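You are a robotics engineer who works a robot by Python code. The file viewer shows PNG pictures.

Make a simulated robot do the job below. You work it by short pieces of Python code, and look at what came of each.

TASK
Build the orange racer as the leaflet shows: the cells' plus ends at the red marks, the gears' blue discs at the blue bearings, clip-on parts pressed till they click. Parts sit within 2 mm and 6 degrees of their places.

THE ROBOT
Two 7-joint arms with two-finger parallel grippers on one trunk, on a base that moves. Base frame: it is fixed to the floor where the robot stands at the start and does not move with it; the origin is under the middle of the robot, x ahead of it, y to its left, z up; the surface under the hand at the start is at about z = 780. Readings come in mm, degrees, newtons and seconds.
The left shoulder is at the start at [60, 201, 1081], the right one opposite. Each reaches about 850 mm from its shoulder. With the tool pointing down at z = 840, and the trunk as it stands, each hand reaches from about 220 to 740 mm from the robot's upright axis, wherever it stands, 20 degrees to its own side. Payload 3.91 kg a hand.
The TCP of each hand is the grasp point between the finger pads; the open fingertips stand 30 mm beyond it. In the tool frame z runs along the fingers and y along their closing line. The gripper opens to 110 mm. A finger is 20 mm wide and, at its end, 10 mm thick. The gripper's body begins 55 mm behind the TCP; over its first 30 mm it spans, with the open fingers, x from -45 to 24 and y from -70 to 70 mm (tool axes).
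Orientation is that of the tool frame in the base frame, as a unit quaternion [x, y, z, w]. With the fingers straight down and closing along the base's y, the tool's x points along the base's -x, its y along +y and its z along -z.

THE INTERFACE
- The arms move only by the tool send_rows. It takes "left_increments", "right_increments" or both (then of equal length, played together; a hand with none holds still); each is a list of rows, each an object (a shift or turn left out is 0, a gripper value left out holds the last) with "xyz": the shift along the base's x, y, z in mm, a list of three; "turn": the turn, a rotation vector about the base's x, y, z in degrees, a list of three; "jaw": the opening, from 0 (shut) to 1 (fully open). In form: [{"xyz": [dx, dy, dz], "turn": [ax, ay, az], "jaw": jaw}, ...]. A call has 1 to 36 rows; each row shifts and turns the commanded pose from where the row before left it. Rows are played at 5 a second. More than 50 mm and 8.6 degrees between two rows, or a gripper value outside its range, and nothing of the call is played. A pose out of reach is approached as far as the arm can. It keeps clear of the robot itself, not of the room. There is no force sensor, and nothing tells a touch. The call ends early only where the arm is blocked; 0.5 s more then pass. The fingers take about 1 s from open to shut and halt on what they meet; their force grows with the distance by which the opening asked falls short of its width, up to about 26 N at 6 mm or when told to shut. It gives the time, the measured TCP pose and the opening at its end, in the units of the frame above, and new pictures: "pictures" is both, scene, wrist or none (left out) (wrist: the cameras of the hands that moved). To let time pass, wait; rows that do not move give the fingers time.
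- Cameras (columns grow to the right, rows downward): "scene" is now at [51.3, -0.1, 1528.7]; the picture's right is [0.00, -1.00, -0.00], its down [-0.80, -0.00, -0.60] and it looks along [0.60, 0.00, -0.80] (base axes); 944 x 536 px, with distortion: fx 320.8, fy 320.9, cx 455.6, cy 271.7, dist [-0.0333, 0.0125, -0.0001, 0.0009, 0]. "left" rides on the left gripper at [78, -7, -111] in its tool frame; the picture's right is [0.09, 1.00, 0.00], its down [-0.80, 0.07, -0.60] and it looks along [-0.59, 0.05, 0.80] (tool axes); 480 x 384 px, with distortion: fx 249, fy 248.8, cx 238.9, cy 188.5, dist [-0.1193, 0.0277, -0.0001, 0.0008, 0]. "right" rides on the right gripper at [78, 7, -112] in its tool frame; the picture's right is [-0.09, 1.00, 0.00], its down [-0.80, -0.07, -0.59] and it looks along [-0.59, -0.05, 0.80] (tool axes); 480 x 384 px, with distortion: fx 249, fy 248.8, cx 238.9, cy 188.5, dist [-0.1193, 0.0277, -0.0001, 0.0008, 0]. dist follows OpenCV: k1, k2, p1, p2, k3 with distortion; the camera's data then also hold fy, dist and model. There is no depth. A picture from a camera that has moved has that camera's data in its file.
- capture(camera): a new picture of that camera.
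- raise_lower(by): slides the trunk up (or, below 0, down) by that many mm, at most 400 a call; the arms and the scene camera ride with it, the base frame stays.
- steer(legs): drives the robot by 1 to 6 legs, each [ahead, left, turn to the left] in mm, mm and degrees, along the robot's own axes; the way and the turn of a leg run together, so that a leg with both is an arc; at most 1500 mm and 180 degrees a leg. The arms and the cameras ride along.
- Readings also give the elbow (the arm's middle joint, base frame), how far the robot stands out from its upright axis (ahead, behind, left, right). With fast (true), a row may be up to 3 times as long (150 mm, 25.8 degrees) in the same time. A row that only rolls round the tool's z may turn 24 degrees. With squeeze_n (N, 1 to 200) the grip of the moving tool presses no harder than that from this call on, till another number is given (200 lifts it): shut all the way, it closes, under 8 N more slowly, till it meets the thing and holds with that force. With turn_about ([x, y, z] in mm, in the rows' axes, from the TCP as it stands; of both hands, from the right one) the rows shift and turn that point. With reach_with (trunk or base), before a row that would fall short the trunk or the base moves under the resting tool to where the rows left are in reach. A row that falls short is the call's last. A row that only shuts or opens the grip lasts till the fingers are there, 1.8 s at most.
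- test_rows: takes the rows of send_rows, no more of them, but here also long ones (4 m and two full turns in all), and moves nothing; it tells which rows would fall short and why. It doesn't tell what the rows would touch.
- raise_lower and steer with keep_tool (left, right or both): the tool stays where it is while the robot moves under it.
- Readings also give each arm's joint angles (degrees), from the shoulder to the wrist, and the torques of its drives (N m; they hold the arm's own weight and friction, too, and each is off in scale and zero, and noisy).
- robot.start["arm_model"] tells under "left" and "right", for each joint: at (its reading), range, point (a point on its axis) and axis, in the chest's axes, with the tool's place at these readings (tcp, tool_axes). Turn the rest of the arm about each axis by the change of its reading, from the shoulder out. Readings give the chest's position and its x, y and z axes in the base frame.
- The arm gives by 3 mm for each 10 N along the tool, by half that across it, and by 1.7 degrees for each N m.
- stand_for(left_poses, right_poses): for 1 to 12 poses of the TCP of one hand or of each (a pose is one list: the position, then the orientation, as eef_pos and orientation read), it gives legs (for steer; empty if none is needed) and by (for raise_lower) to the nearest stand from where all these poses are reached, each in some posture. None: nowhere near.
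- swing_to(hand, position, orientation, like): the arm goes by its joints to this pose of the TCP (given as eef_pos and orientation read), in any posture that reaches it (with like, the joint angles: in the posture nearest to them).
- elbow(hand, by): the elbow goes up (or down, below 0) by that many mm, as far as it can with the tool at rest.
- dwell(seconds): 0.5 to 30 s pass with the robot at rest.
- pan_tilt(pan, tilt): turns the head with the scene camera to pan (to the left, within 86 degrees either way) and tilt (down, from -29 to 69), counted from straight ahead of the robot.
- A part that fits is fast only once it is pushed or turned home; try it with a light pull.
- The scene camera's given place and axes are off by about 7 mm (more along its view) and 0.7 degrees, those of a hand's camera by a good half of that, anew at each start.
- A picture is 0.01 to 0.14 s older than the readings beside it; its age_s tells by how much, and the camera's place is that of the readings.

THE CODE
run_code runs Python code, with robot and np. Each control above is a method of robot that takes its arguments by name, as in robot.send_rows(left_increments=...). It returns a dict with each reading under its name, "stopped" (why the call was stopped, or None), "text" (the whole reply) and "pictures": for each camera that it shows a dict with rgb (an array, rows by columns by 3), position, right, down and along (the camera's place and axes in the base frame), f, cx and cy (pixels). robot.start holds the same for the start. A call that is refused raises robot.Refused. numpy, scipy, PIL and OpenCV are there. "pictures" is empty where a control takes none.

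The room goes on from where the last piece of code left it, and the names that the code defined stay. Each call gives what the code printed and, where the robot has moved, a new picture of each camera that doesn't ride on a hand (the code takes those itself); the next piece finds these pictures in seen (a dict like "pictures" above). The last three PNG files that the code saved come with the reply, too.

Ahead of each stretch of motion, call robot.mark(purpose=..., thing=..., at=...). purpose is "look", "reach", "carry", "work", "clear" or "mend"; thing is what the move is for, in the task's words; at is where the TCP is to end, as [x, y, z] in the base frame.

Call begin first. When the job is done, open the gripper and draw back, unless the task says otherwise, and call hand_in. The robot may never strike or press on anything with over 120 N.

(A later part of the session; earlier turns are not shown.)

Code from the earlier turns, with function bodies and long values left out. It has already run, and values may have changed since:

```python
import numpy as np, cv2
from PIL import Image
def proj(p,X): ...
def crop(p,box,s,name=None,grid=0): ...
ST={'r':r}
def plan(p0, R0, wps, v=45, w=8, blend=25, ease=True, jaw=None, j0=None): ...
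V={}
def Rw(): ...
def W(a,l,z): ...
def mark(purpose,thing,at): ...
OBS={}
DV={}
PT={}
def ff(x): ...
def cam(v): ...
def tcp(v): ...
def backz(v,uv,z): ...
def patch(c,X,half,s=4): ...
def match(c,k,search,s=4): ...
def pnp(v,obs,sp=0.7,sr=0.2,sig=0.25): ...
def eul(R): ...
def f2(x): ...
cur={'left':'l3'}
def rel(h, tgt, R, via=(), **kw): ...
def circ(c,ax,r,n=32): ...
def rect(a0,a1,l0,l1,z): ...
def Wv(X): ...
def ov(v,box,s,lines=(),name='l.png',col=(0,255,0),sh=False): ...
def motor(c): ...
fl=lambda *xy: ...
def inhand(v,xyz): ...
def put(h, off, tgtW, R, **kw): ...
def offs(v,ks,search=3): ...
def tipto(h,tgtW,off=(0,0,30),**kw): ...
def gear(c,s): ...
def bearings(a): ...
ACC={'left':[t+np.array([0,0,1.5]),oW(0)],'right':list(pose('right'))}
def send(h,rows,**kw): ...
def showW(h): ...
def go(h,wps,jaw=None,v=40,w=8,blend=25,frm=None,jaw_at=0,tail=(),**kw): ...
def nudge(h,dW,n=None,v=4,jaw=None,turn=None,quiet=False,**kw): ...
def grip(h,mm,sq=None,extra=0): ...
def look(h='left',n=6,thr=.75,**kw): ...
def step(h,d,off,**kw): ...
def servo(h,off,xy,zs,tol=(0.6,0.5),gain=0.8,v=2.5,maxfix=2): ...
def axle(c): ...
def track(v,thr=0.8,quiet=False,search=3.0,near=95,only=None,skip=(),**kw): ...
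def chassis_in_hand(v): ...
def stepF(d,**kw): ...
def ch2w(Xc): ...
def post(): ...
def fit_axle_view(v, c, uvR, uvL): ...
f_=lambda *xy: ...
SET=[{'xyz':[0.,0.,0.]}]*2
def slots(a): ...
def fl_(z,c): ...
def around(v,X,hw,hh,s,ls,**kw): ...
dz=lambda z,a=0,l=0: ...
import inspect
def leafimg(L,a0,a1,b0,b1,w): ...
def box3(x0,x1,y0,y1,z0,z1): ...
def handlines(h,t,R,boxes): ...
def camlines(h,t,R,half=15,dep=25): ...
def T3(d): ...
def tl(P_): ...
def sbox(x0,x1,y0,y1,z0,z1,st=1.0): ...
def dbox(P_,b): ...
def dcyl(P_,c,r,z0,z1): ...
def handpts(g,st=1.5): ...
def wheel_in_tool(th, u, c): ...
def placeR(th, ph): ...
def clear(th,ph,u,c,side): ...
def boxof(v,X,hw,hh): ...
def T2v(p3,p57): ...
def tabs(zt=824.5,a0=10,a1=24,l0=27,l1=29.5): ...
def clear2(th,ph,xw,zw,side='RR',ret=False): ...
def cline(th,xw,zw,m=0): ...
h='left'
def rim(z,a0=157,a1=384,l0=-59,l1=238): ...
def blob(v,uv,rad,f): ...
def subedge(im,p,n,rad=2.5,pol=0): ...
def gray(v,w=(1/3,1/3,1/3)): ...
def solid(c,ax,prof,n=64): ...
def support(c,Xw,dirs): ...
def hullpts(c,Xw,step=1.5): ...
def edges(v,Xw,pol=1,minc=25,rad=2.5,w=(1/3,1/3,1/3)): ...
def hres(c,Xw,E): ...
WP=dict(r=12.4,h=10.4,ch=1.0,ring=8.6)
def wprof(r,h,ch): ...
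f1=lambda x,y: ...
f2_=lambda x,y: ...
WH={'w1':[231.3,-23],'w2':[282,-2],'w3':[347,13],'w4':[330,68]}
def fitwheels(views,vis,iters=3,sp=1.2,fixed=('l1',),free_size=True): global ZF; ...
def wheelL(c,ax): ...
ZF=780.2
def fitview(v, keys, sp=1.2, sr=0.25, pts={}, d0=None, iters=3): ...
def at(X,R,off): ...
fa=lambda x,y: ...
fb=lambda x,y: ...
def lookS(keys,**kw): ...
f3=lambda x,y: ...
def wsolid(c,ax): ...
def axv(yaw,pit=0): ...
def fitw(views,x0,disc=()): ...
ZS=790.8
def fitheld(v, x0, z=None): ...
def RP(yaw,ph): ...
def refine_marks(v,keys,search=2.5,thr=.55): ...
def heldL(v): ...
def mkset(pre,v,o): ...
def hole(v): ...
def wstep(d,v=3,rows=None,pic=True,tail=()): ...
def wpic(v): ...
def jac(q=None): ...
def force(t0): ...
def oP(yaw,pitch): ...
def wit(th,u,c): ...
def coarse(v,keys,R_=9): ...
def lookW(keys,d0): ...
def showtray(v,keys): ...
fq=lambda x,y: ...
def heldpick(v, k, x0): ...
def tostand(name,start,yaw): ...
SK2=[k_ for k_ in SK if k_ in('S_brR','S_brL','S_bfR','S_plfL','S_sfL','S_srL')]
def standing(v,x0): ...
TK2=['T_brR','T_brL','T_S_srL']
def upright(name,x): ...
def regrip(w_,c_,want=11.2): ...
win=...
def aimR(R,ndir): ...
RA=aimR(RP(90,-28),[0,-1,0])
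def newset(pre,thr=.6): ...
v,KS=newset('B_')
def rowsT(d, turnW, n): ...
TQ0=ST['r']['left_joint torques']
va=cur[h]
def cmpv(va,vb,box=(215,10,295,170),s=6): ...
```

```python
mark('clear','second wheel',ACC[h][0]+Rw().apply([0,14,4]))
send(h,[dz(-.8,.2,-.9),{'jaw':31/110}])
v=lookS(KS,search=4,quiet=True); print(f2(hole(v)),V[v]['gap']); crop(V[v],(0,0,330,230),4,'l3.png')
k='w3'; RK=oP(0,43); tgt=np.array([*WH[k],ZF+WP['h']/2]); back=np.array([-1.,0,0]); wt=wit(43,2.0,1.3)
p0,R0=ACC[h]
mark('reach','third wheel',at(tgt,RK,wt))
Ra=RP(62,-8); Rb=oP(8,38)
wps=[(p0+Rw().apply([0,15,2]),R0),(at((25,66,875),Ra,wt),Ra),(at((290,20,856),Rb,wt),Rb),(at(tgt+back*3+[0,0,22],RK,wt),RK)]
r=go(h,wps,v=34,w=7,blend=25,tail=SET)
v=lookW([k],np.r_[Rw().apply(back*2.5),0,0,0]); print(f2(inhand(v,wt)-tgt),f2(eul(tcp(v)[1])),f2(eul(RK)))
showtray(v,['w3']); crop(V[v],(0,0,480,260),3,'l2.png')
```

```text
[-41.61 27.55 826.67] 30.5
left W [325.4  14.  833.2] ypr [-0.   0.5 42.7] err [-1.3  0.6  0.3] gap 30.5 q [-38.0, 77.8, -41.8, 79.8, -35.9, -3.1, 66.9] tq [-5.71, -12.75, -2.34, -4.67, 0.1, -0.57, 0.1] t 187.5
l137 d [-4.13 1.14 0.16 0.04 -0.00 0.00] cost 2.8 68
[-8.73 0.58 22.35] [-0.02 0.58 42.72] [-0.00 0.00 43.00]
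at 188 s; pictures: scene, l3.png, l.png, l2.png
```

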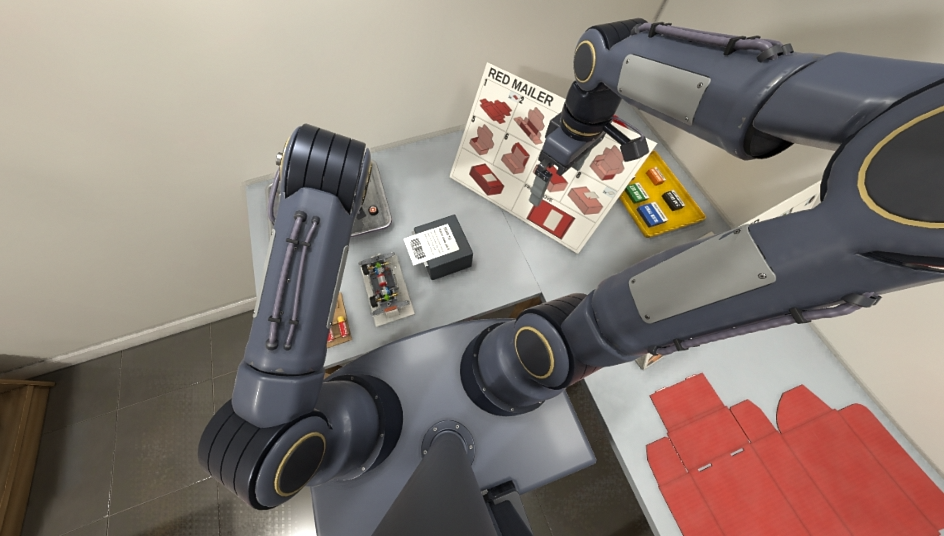

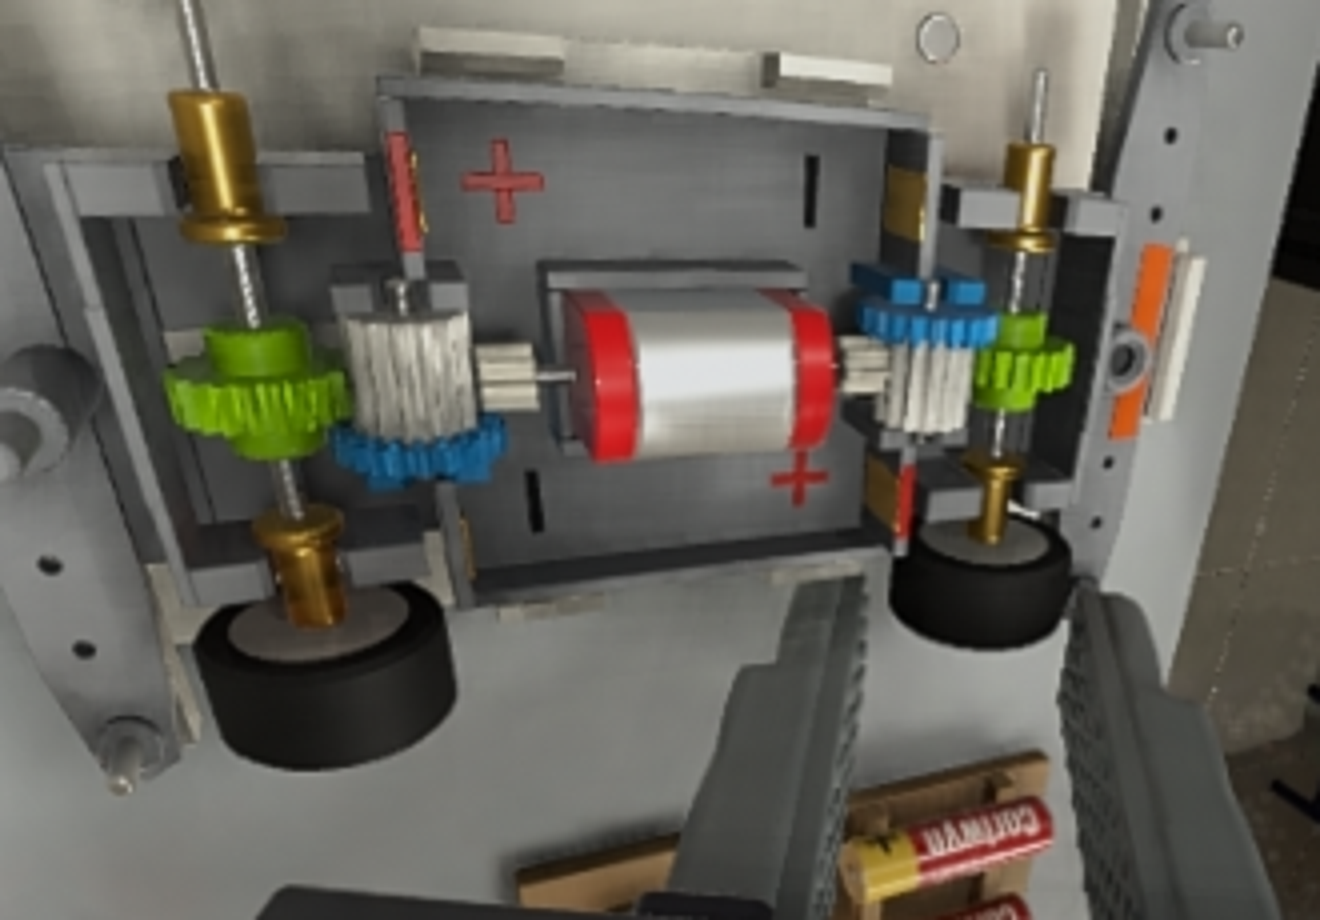

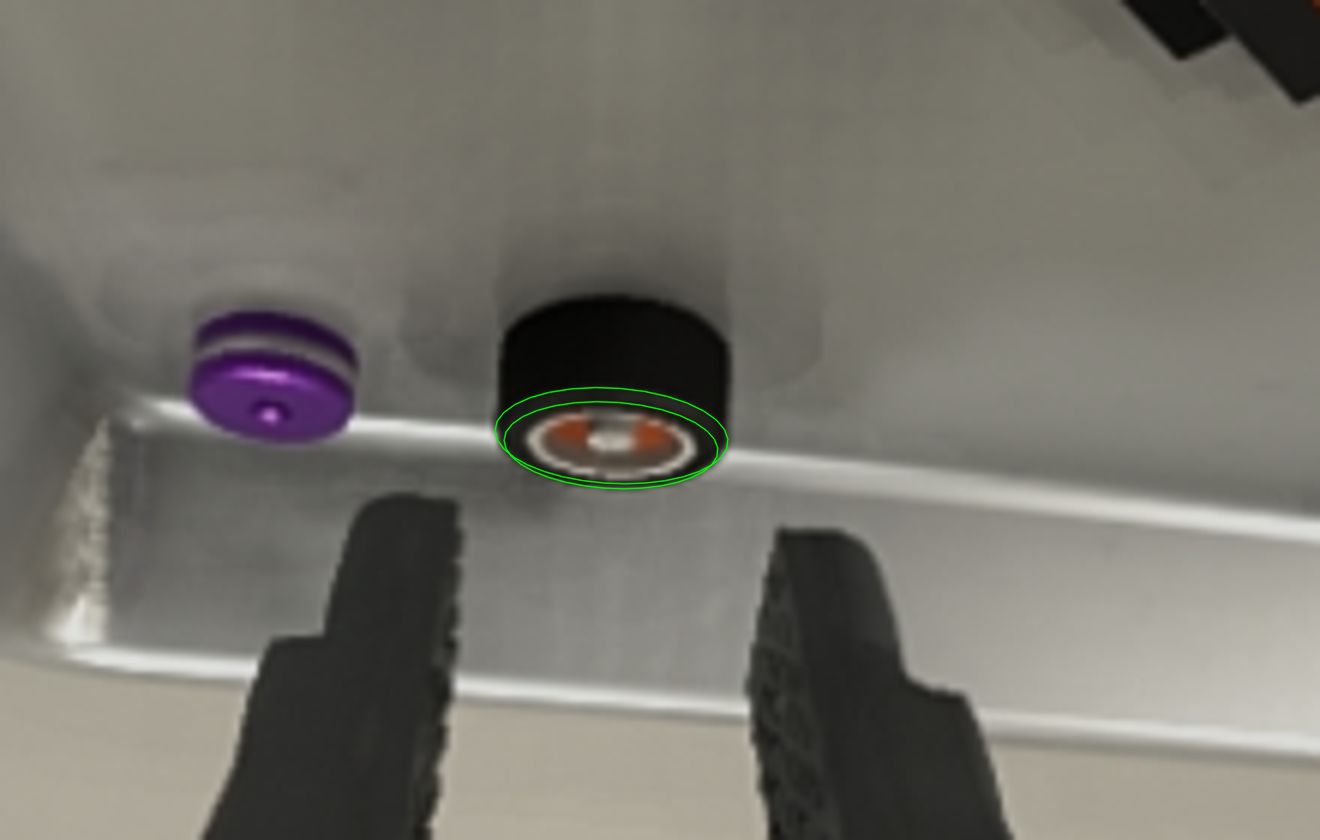

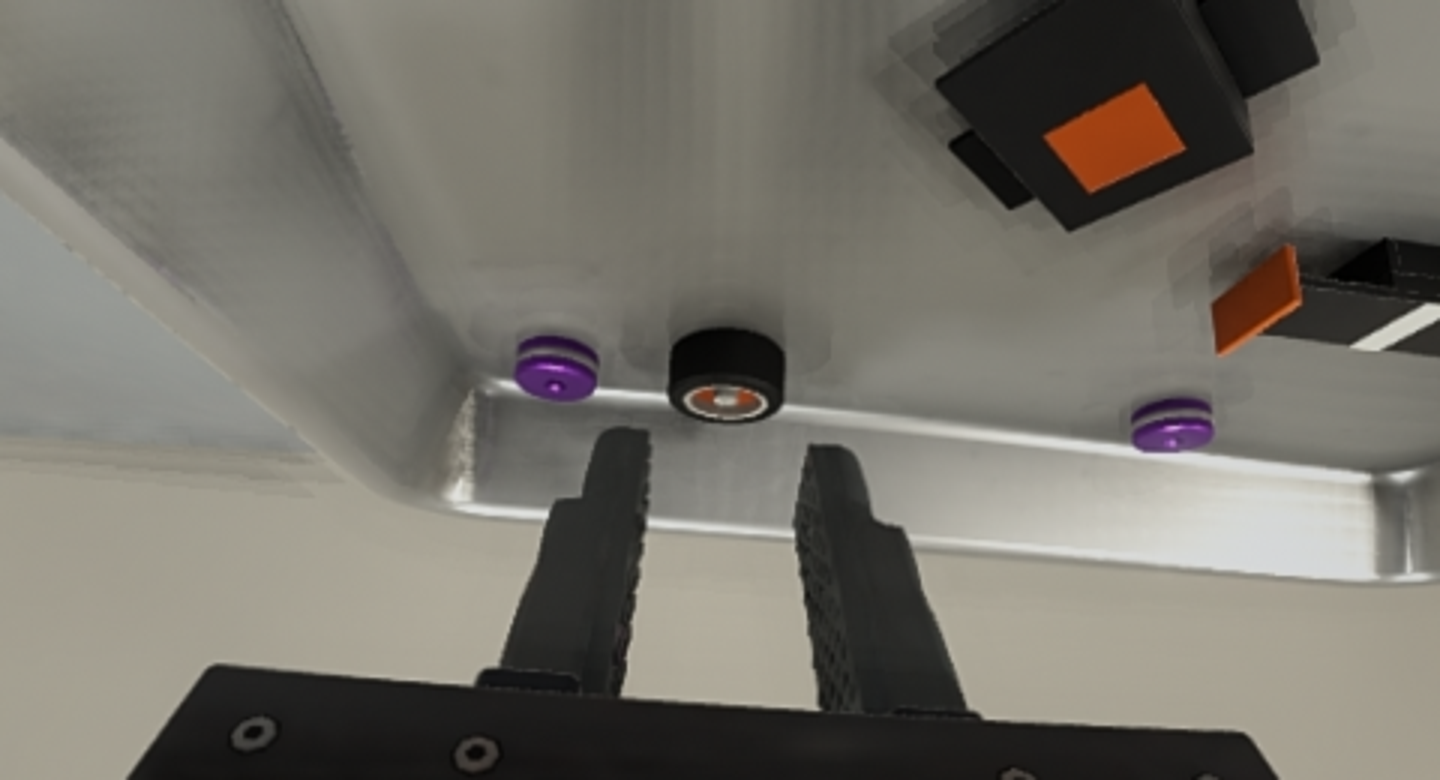

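```python
def sq_corners(v,guess):
    # corners of the orange square from its four edges
    im=V[v]['f32']; g=(im[...,0]-im[...,2]).astype(np.float32); G=np.array(guess,float)
    for it in range(3):
        Ls=[]
        for i in range(4):
            a,b=G[i],G[(i+1)%4]; t=(b-a)/np.linalg.norm(b-a); n=np.array([t[1],-t[0]])
            p=a+np.linspace(.2,.8,12)[:,None]*(b-a); off,c=subedge(g,p,np.tile(n,(12,1)),4 if it==0 else 2); q=p+off[:,None]*n
            m=q.mean(0); u_=np.linalg.svd(q-m)[2][1]; Ls.append((u_,u_@m))
        G=np.array([np.linalg.solve([Ls[i-1][0],Ls[i][0]],[Ls[i-1][1],Ls[i][1]]) for i in range(4)])
    return G
C1=['c1a','c1b','c1c','c1d']
def withcover(v,keys):
    G=sq_corners(v,proj(cam(v),[PT[k_] for k_ in C1])); pts=dict(zip(C1,G))
    for k_ in pts: OBS[k_][v]=pts[k_]
    fitview(v,keys,d0=DV[v].copy(),sp=2.0,pts=pts); print([f2(proj(cam(v),[PT[k_]])[0]-pts[k_]) for k_ in C1])
withcover(v,['w3']); d=tgt-inhand(v,wt); print(d,f2(eul(tcp(v)[1])))
p0=ACC[h][0]
r=go(h,[(p0+Rw().apply([d[0]-.5,d[1]+.3,d[2]+10]),RK),(p0+Rw().apply(d+[-.5,.3,.4]),RK)],v=7,blend=5,tail=SET)
v=lookW(['w3'],DV[v]); withcover(v,['w3']); print(f2(inhand(v,wt)-tgt),f2(eul(tcp(v)[1]))); showtray(v,['w3'])
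```

```text
l137 d [-2.88 0.51 -0.49 0.16 0.05 0.39] cost 8.5 79
['[-0.21 -0.07]', '[-0.02 -0.09]', '[0.11 0.56]', '[0.00 -0.02]']
[  7.4  -0.5 -21.7] [0.37 0.68 42.64]
left W [333.9  15.  810.5] ypr [ 0.1  0.6 42.8] err [ 0.3  1.9 -1.2] gap 30.5 q [-36.3, 81.6, -42.0, 76.1, -34.7, -3.4, 67.2] tq [-5.34, -13.32, -2.26, -4.99, -0.03, -0.42, 0.04] t 189.0
l138 d [-4.77 -0.62 0.27 0.03 0.01 -0.00] cost 3.5 69
l138 d [-3.69 -1.06 -0.12 0.06 0.04 0.43] cost 12.9 79
['[-0.41 -0.39]', '[-0.01 -0.07]', '[0.20 0.77]', '[0.08 0.20]']
[0.95 -0.11 -0.62] [0.57 0.67 42.77]
at 189 s; pictures: scene, l.png
```

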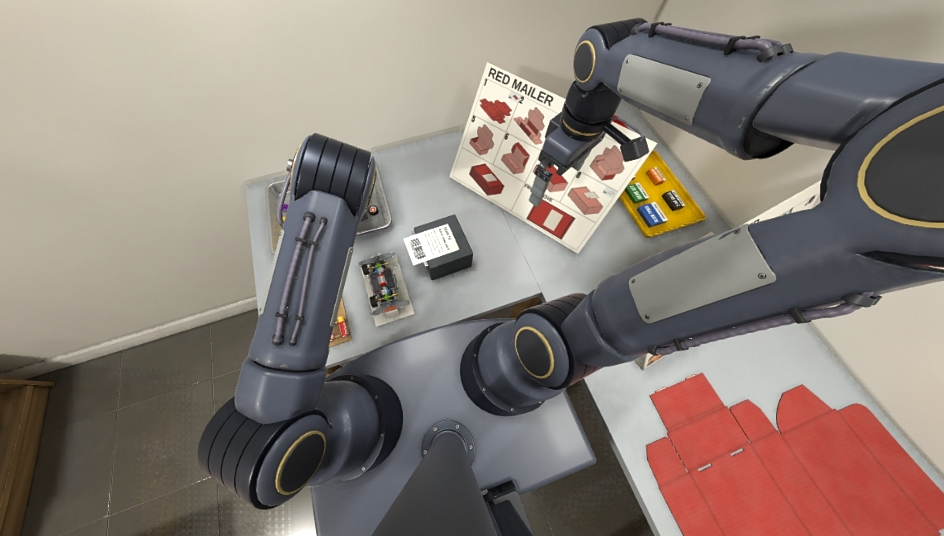

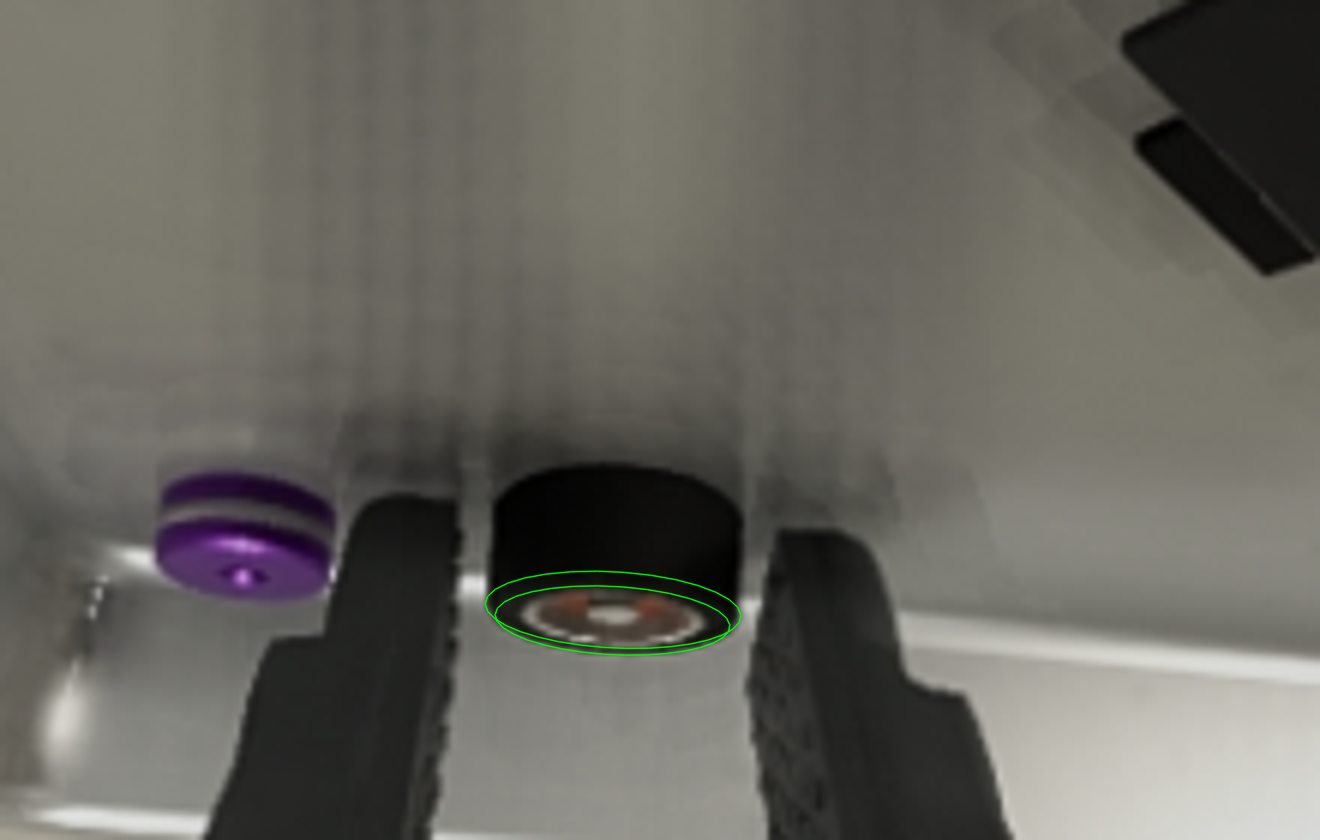

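```python
grip(h,0); g=ST['r']['left_finger_gap']; assert 24<g<26
dv=DV[v].copy(); v=look(h,quiet=True,only=()); DV[v]=dv; withcover(v,['w3'])
t,R_=tcp(v); win=R_.inv().apply(W(*tgt)-t); nin=R_.inv().apply([0,0,-1.]); print(f2(win)); win[1]=0
v=tostand('third wheel',tgt,0)
n_=Rw().inv().apply(tcp(v)[1].apply(nin)); print(n_)
ov(v,(190,110,300,190),10,wheelL(inhand(v,win),n_),'l.png')
```

```text
left W [333.6  15.3 810.4] ypr [ 0.1  0.7 43. ] err [ 0.   2.1 -1.3] gap 25.1 q [-36.7, 81.9, -42.6, 76.3, -34.3, -3.9, 67.4] tq [-5.77, -12.59, -2.23, -4.29, 0.08, -0.53, 0.06] t 189.8
l139 d [-3.46 -1.02 -0.44 0.08 -0.03 0.37] cost 15.1 51
['[-0.31 -0.61]', '[-0.04 -0.08]', '[0.30 0.82]', '[0.03 0.34]']
[4.58 -0.20 27.95]
left W [ 57.6  85.1 811.1] ypr [ -0.4   0.  -47.3] err [-1.   1.6 -2.4] gap 25.1 q [0.0, 70.7, 5.2, 76.4, -15.3, 83.3, 21.9] tq [-5.96, -12.31, 1.68, -2.74, 0.2, 0.79, 0.1] t 193.6
l140 tip [36.63 84.86 790.04] ypr [-0.48 -0.08 -46.90] sd [0.13 0.14 0.29] d [0.78 -0.64 -0.56 -0.21 -0.30 -0.05] n 15 bad [] rms [0.14]
[35.00 84.88 794.78] [-0.   1.2 -3.  -0.1 -0.1 -0.5]
[-1. -0. -0.]
at 194 s; pictures: scene, l.png
```

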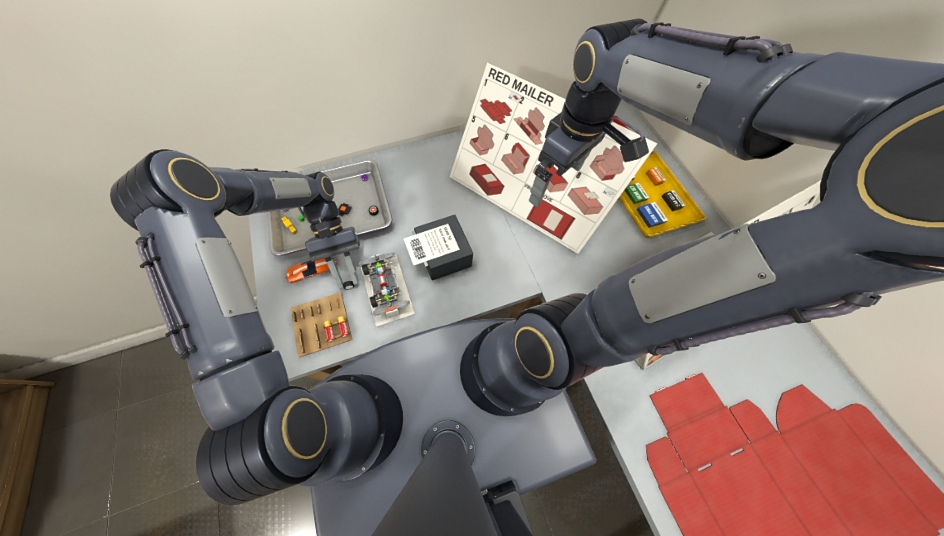

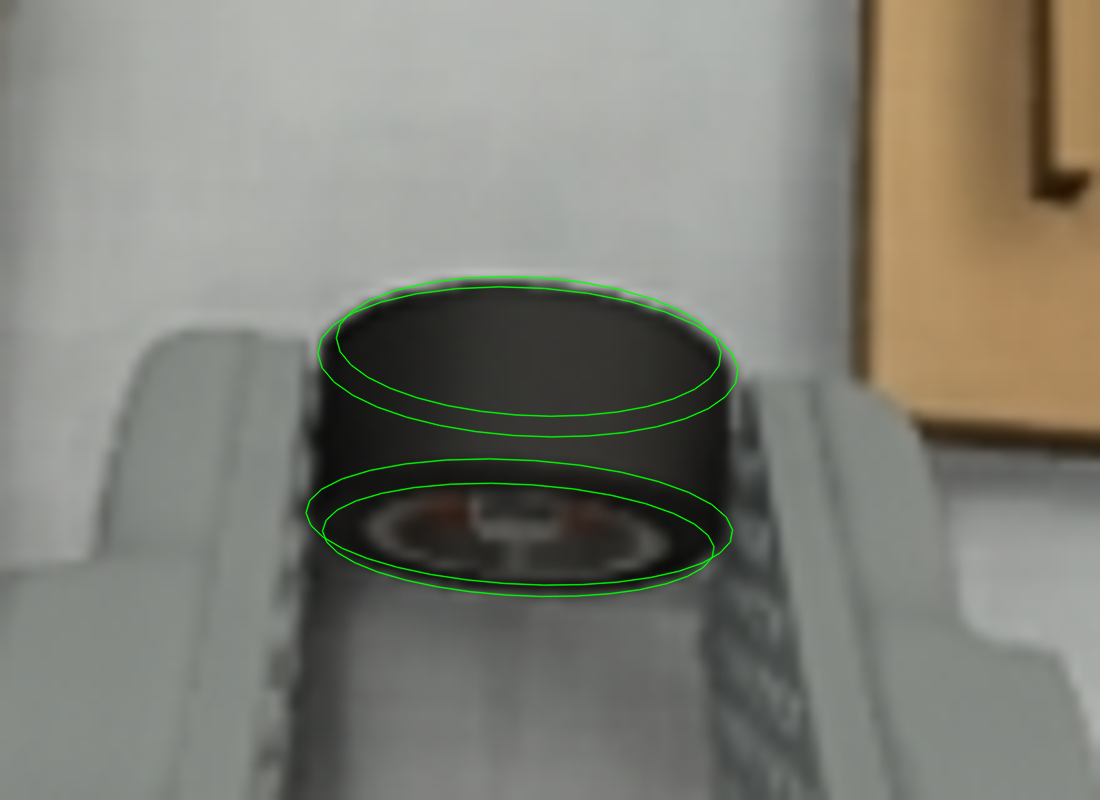

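```python
send(h,[dz(-2.6,.8,-.6),dz(-1.3,.4,-.4),{'xyz':[0.,0,0]}]); print(ST['r']['left_joint torques'])
v=lookS(SK2,search=4); print(f2(inhand(v,win)),V[v]['err'])
tipz=inhand(v,(0,0,30))[2]
if tipz<789.2 or ST['r']['left_joint torques'][5]<0:
    send(h,[{'jaw':31/110}]); v=lookS(SK2,search=4); x=standing(v,[*inhand(v,win)[:2],0])
    ov(v,(190,110,300,190),10,wheelL((x[0],x[1],ZS),axv(x[2])),'l.png')
```

```text
[-5.85, -10.61, 1.8, -2.11, 0.21, -0.97, 0.02]
l141 tip [37.76 83.87 788.58] ypr [-0.68 0.22 -47.03] sd [0.12 0.13 0.29] d [1.00 -0.83 -0.47 0.05 -0.27 -0.10] n 17 bad [] rms [0.21]
[36.14 83.87 793.33] [-0.1  1.  -0.6  0.2  0.  -0.7]
l142 tip [37.76 82.83 786.64] ypr [-0.82 0.08 -46.61] sd [0.13 0.13 0.31] d [0.62 -1.16 -0.45 -0.09 -0.43 -0.02] n 15 bad ['S_brR'] rms [0.15]
standing [35.21 84.82 -0.32] 0.37 86
at 195 s; pictures: scene, l.png
```

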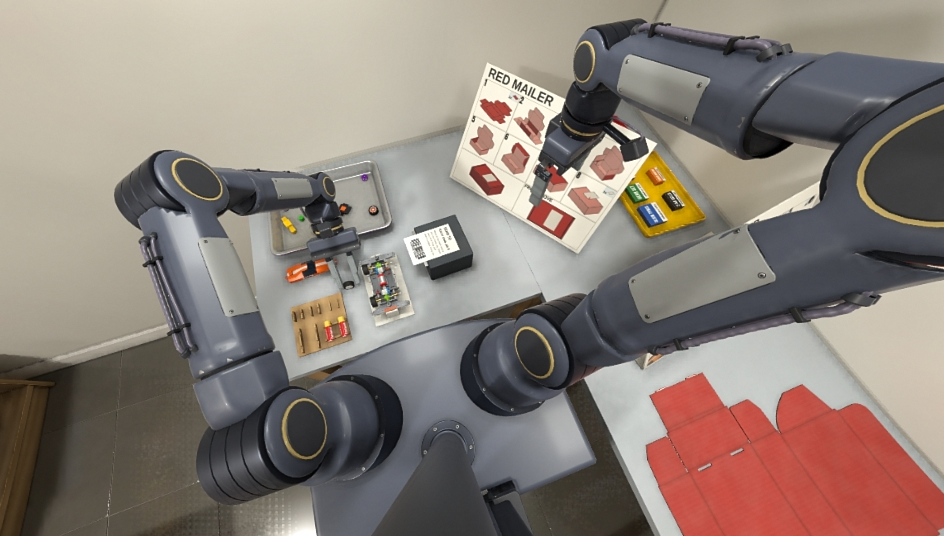

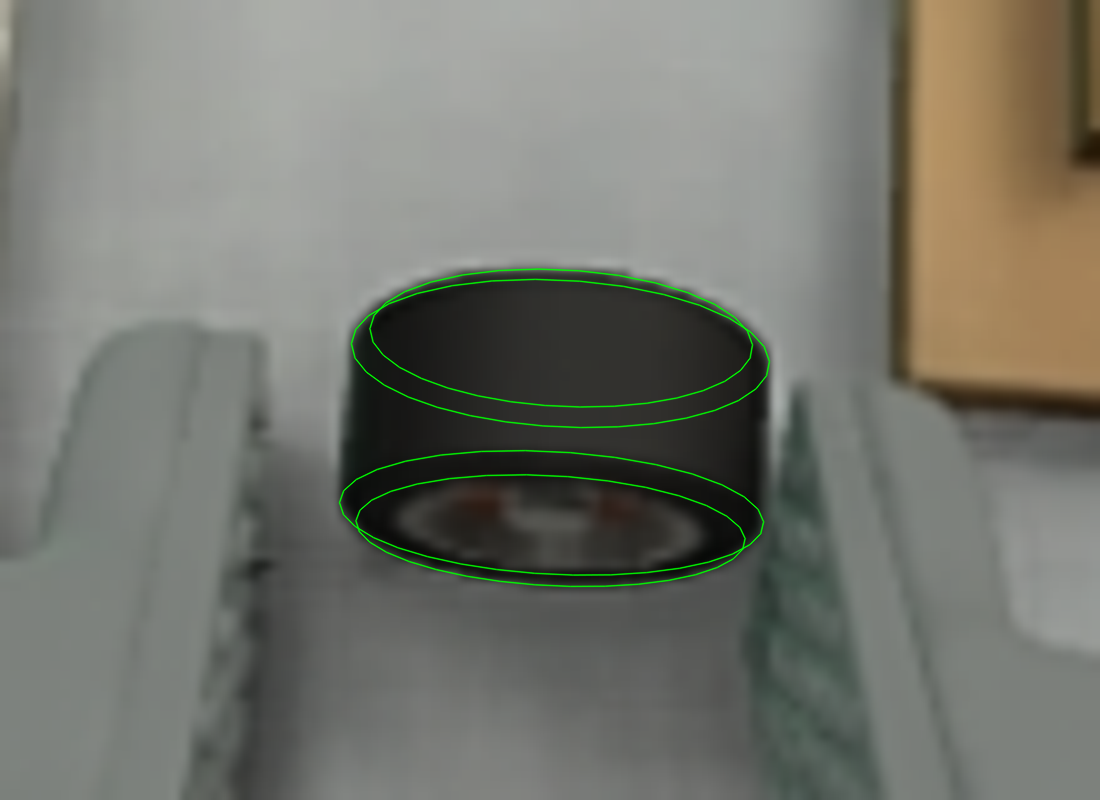

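```python
exec(inspect.getsource(upright).replace('wc+[-.6,-.7,1.3]','wc+[1.6,-.4,1.3]').replace('wc+[0,-.9,2.5]','wc+[.5,-.5,3]'))
v,w_,c_=upright('third wheel',x)
```

```text
left W [ 47.2  86.  817.6] ypr [-0.6  0.2  0.1] err [ 0.1  1.6 -1. ] gap 31.2 q [-17.5, 49.6, -10.1, 116.9, -35.6, 21.4, 44.8] tq [-4.23, -8.89, 0.92, -2.34, 0.02, -0.01, 0.0] t 197.5
l143 tip [47.03 85.42 787.30] ypr [-0.39 0.22 0.18] sd [0.08 0.06 0.22] d [-0.49 -0.58 -0.30 -0.06 -0.09 0.25] n 9 bad [] rms [0.10]
wheel [35.30 84.50 -0.73 0.09] cost 0.55 90
[11.71 -0.99 26.46] [1.0, 0.006, -0.005] [-0.2  0.9 -1.3  0.2 -0.2 -0.4]
at 197 s; pictures: scene, l.png
```

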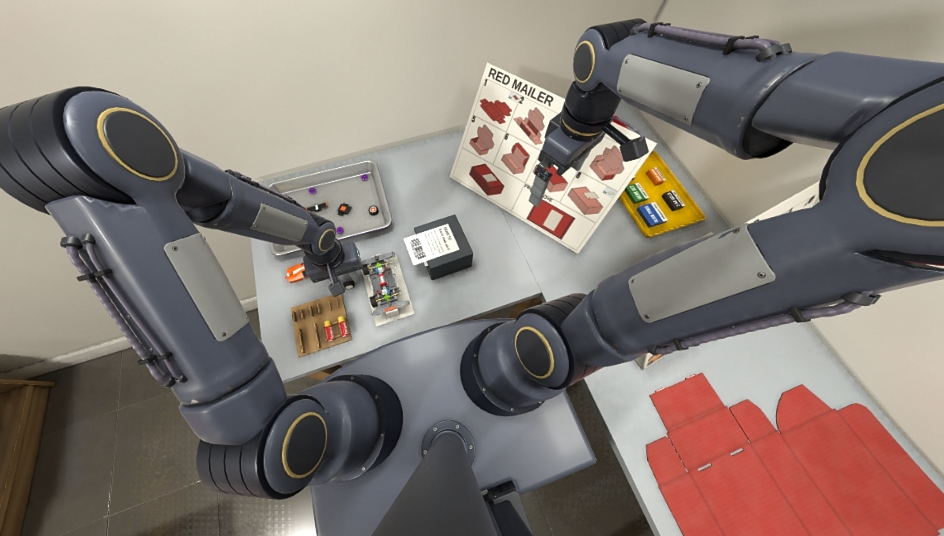

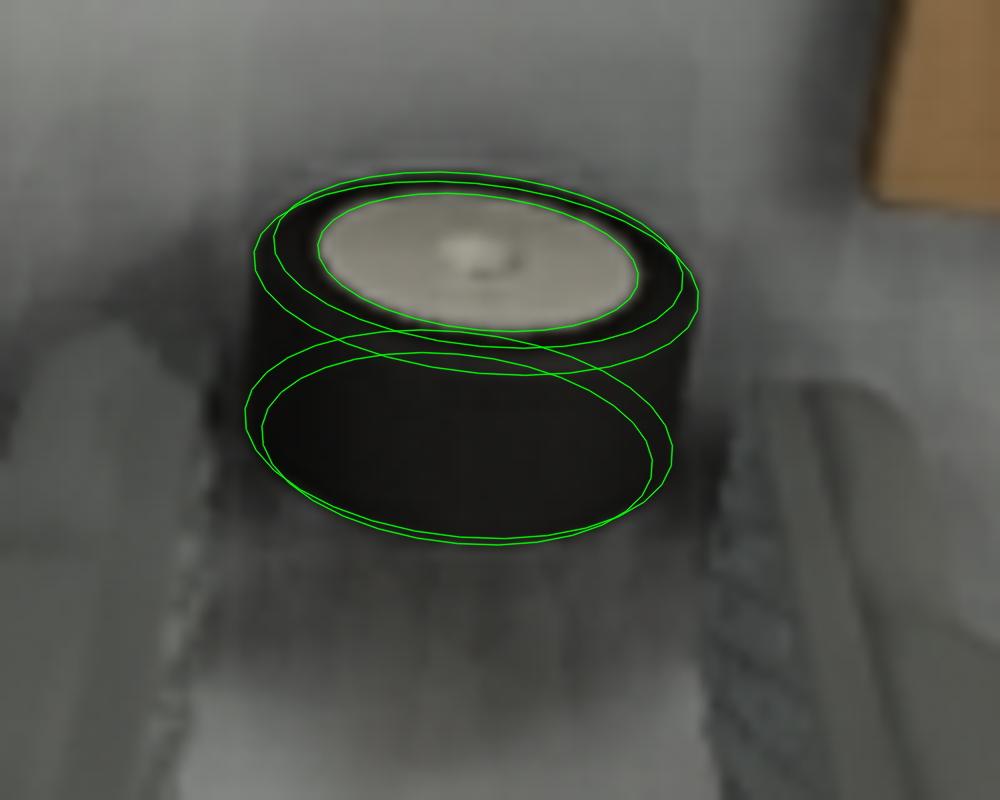

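```python
send(h,[dz(0,-.7,-.6),{'jaw':0.}]); showW(h)
v=lookS(TK2,search=4); win,nin,c_,ax=fitheld(v,[c_[0],inhand(v,(11,0,26.5))[1],0,0],ZS); print(f2(win),nin.round(3).tolist())
ov(v,(195,110,295,190),10,wheelL(c_,ax)+[circ(c_-ax*WP['zd'],ax,WP['rd'])],'l.png')
for nm,a_,ph in(('RR',42.2,28),('RF',-42,-28)):
    RA=RP(-90,ph); R1=RP(-10,0);R2=RP(-60,ph*.6)
    wps=[(at((35,78,865),R1,win),R1),(at((a_*.9,-15,872),R2,win),R2),(at((a_,-45,855),RA,win),RA),(at((a_,-44,828),RA,win),RA)]
    rows=plan(*ACC[h],wps,v=22,w=7,blend=15); print(nm,len(rows),robot.test_rows(left_increments=rows)['text'][:300])
```

```text
left W [ 45.5  86.6 818.5] ypr [-0.6  0.3 -0.1] err [-0.9  2.8 -0.1] gap 24.7 q [-17.6, 49.6, -10.1, 116.9, -35.5, 21.5, 44.8] tq [-4.22, -9.16, 0.79, -2.05, 0.0, -0.12, 0.03] t 198.3
l144 tip [46.27 85.28 787.34] ypr [-0.42 0.32 -0.03] sd [0.07 0.06 0.21] d [0.23 -1.65 -1.16 -0.03 -0.02 0.22] n 10 bad ['T_rib3'] rms [0.17]
wheel [35.68 85.47 -0.21 0.36] cost 1.7 102
[10.60 0.13 26.54] [1.0, -0.004, -0.006]
RR 18 every row is in reach
RF 18 every row is in reach
at 198 s; pictures: scene, l.png
```

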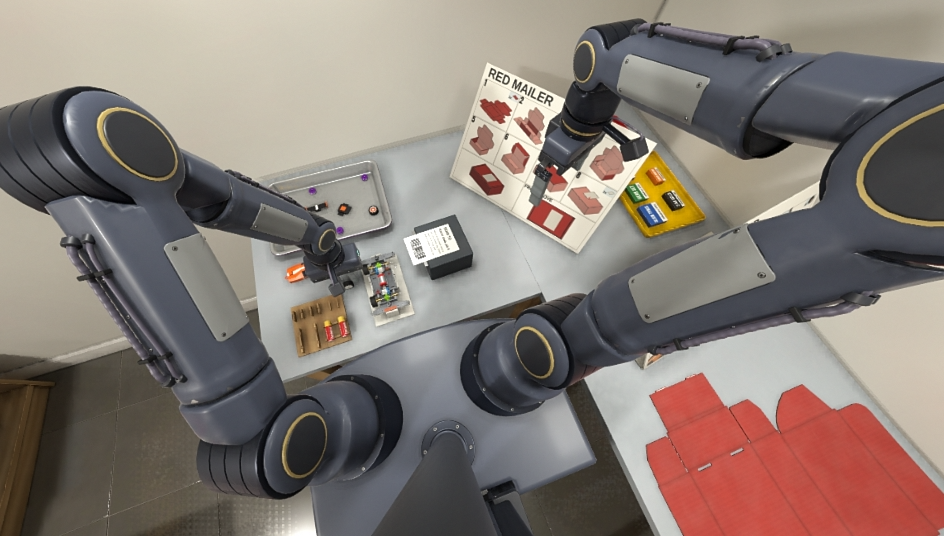

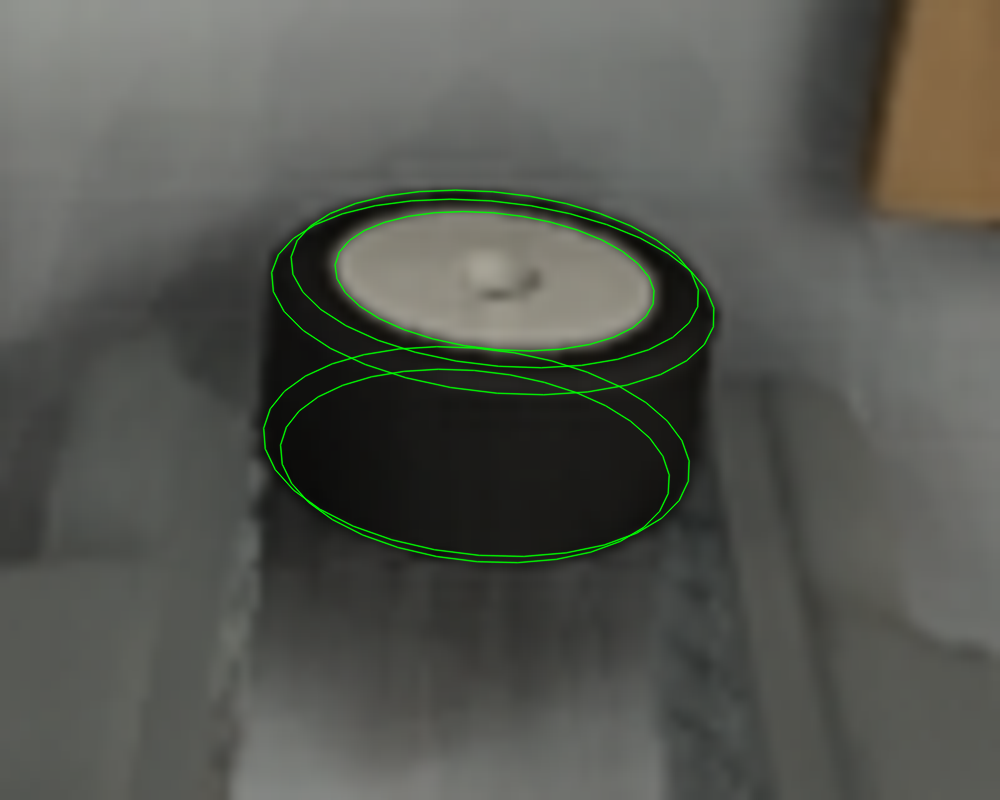

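```python
RA=RP(-90,28); R1=RP(-10,0);R2=RP(-62,18); a_=42.2
mark('carry','third wheel',at((a_,-31.5,827),RA,win))
wps=[(at((36,80,868),R1,win),R1),(at((38,-15,874),R2,win),R2),(at((a_,-44,860),RA,win),RA),(at((a_+.5,-44,830),RA,win),RA)]
r=go(h,wps,v=18,w=7,blend=15,tail=SET)
v,KS=newset('C_'); AX=np.array([42.15,0.6,827.])
ov(v,(195,0,300,175),7,axle(AX)+[(L,(255,0,0)) for L in heldL(v)],'l2.png'); crop(V[v],(0,0,480,260),3,'l.png')
```

```text
left W [ 31.7 -55.  850.6] ypr [-90.1  28.6  -0.3] err [ 1.6 -0.4 -2.8] gap 24.5 q [-50.5, 56.2, -10.1, 123.2, -104.0, 26.3, 54.4] tq [-3.03, -9.59, 0.27, -1.82, -0.05, 0.38, -0.01] t 202.6
l145 tip [43.56 -54.68 825.05] ypr [-89.55 28.80 0.85] sd [0.09 0.05 0.22] d [-2.25 1.43 0.74 -0.98 0.14 0.01] n 9 bad ['hfRo'] rms [0.19]
{'hrRo': '[0.11 -0.12]', 'hrRi': '[0.10 0.01]', 'hrLi': '[-0.01 -0.01]', 'hrLo': '[-0.11 0.17]', 'plusR': '[-0.00 -0.05]', 'minL': '[-0.20 -0.35]', 'minR': '[0.04 0.03]', 'redL': '[0.05 -0.04]', 'redR': '[-0.10 0.46]'} [-2.23 1.41 0.83 -0.84 0.29 -0.01] [0.1 0.1 0.2] hole [41.91 -38.18 828.02] n [-0.006, 1.0, -0.008]
at 203 s; pictures: scene, l2.png, l.png
```

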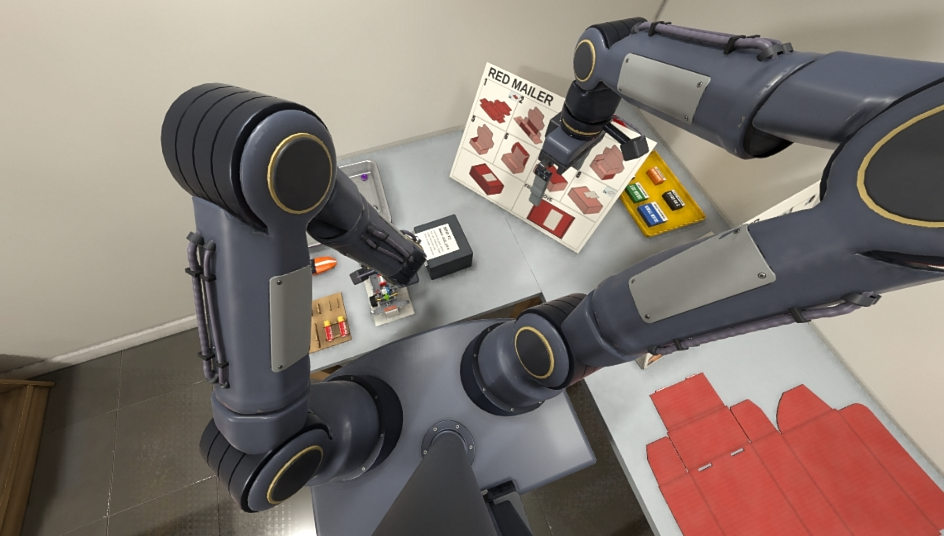

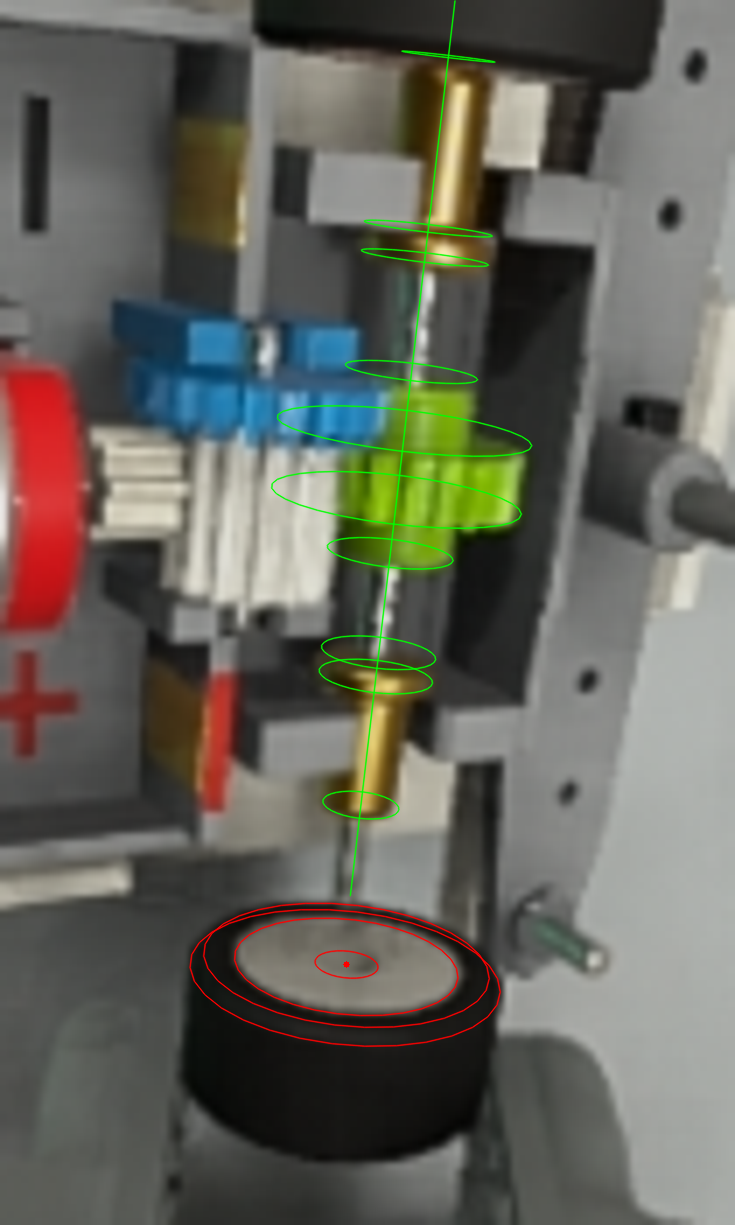

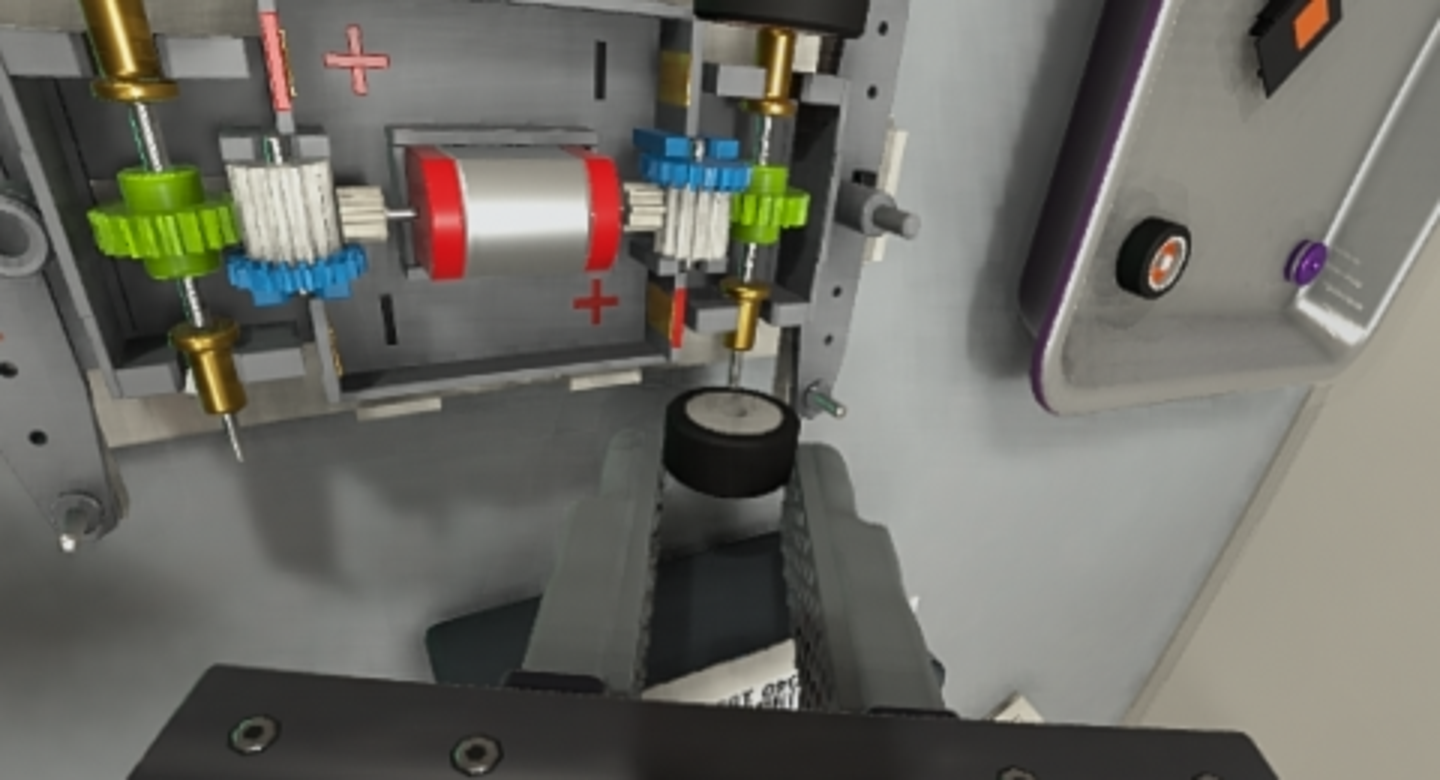

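```python
AX=np.array([42.15,0.,827.]); b=wstep([.1,3.0,-1.1],v=1.7)
```

```text
l146 cmd [0.10 3.00 -1.10] got [-0.44 4.25 -0.81] hole [41.47 -33.93 827.21] ypr [-89.67 28.73 0.22] n 9 err [-1.53 1.23 -1.82] gap 24.5 tq [-2.89, -8.96, 0.29, -1.86, -0.15, 0.55, 0.05]
at 203 s; pictures: scene, l.png
```

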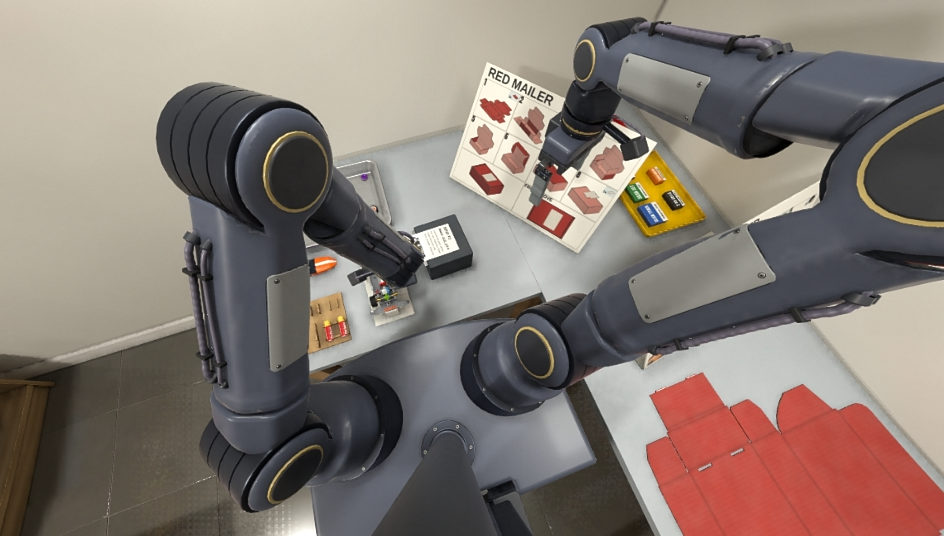

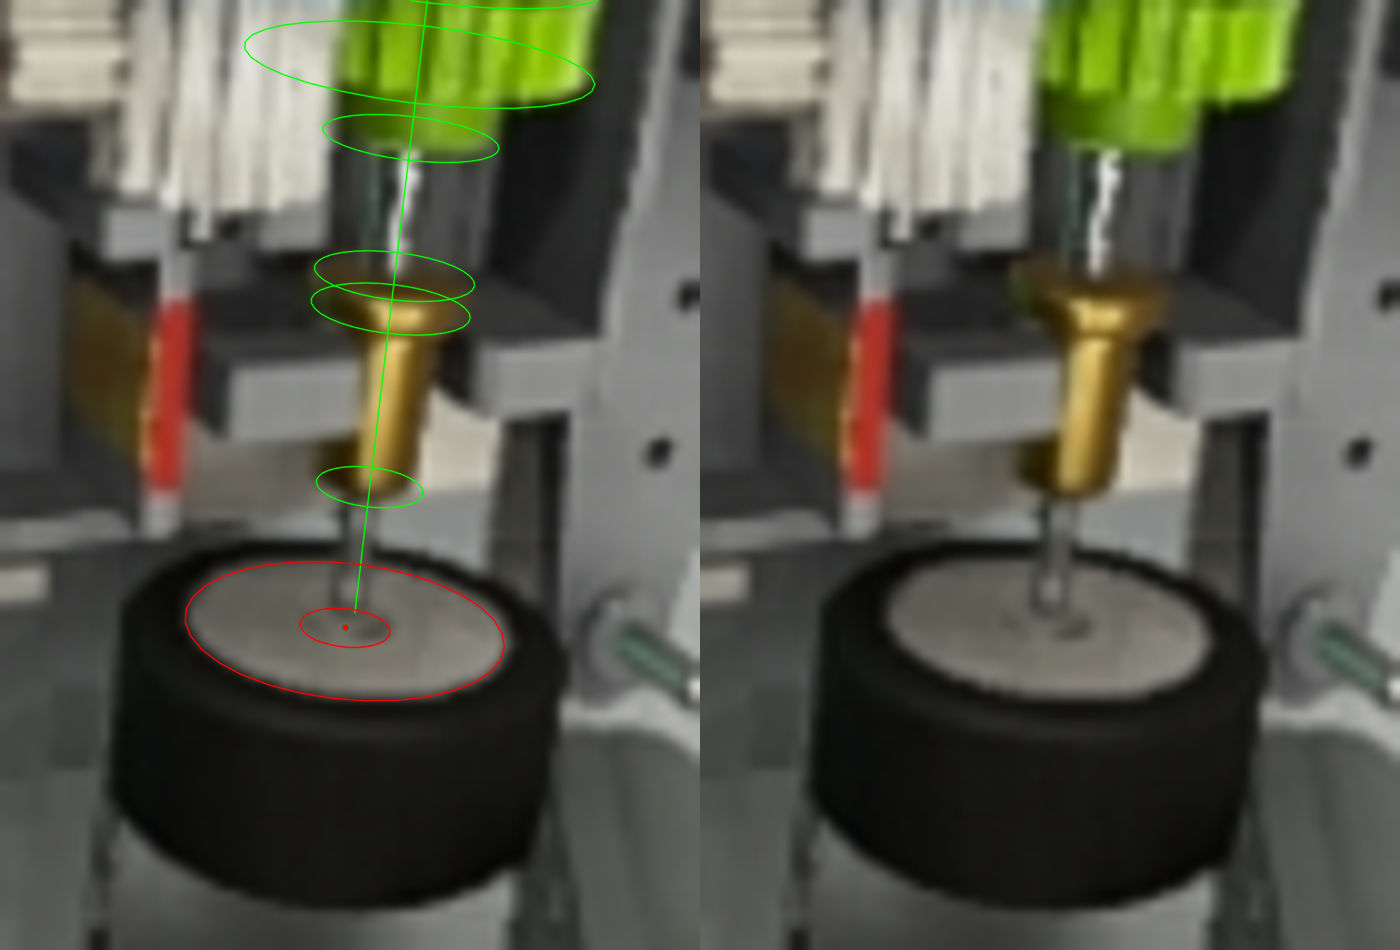

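```python
b=wstep([.4,6,-.2],rows=[dz(-.2,.4,1.2),dz(0,0,1.5),dz(0,0,1.6),dz(0,0,1.7)]); TQ0=ST['r']['left_joint torques']
```

```text
l147 cmd [0.40 6.00 -0.20] got [0.07 5.83 0.84] hole [41.54 -28.11 828.05] ypr [-89.72 28.50 0.52] n 9 err [-1.82 1.21 -0.65] gap 24.5 tq [-2.95, -9.36, 0.26, -1.71, -0.09, 0.41, -0.03]
at 204 s; pictures: scene, l.png
```

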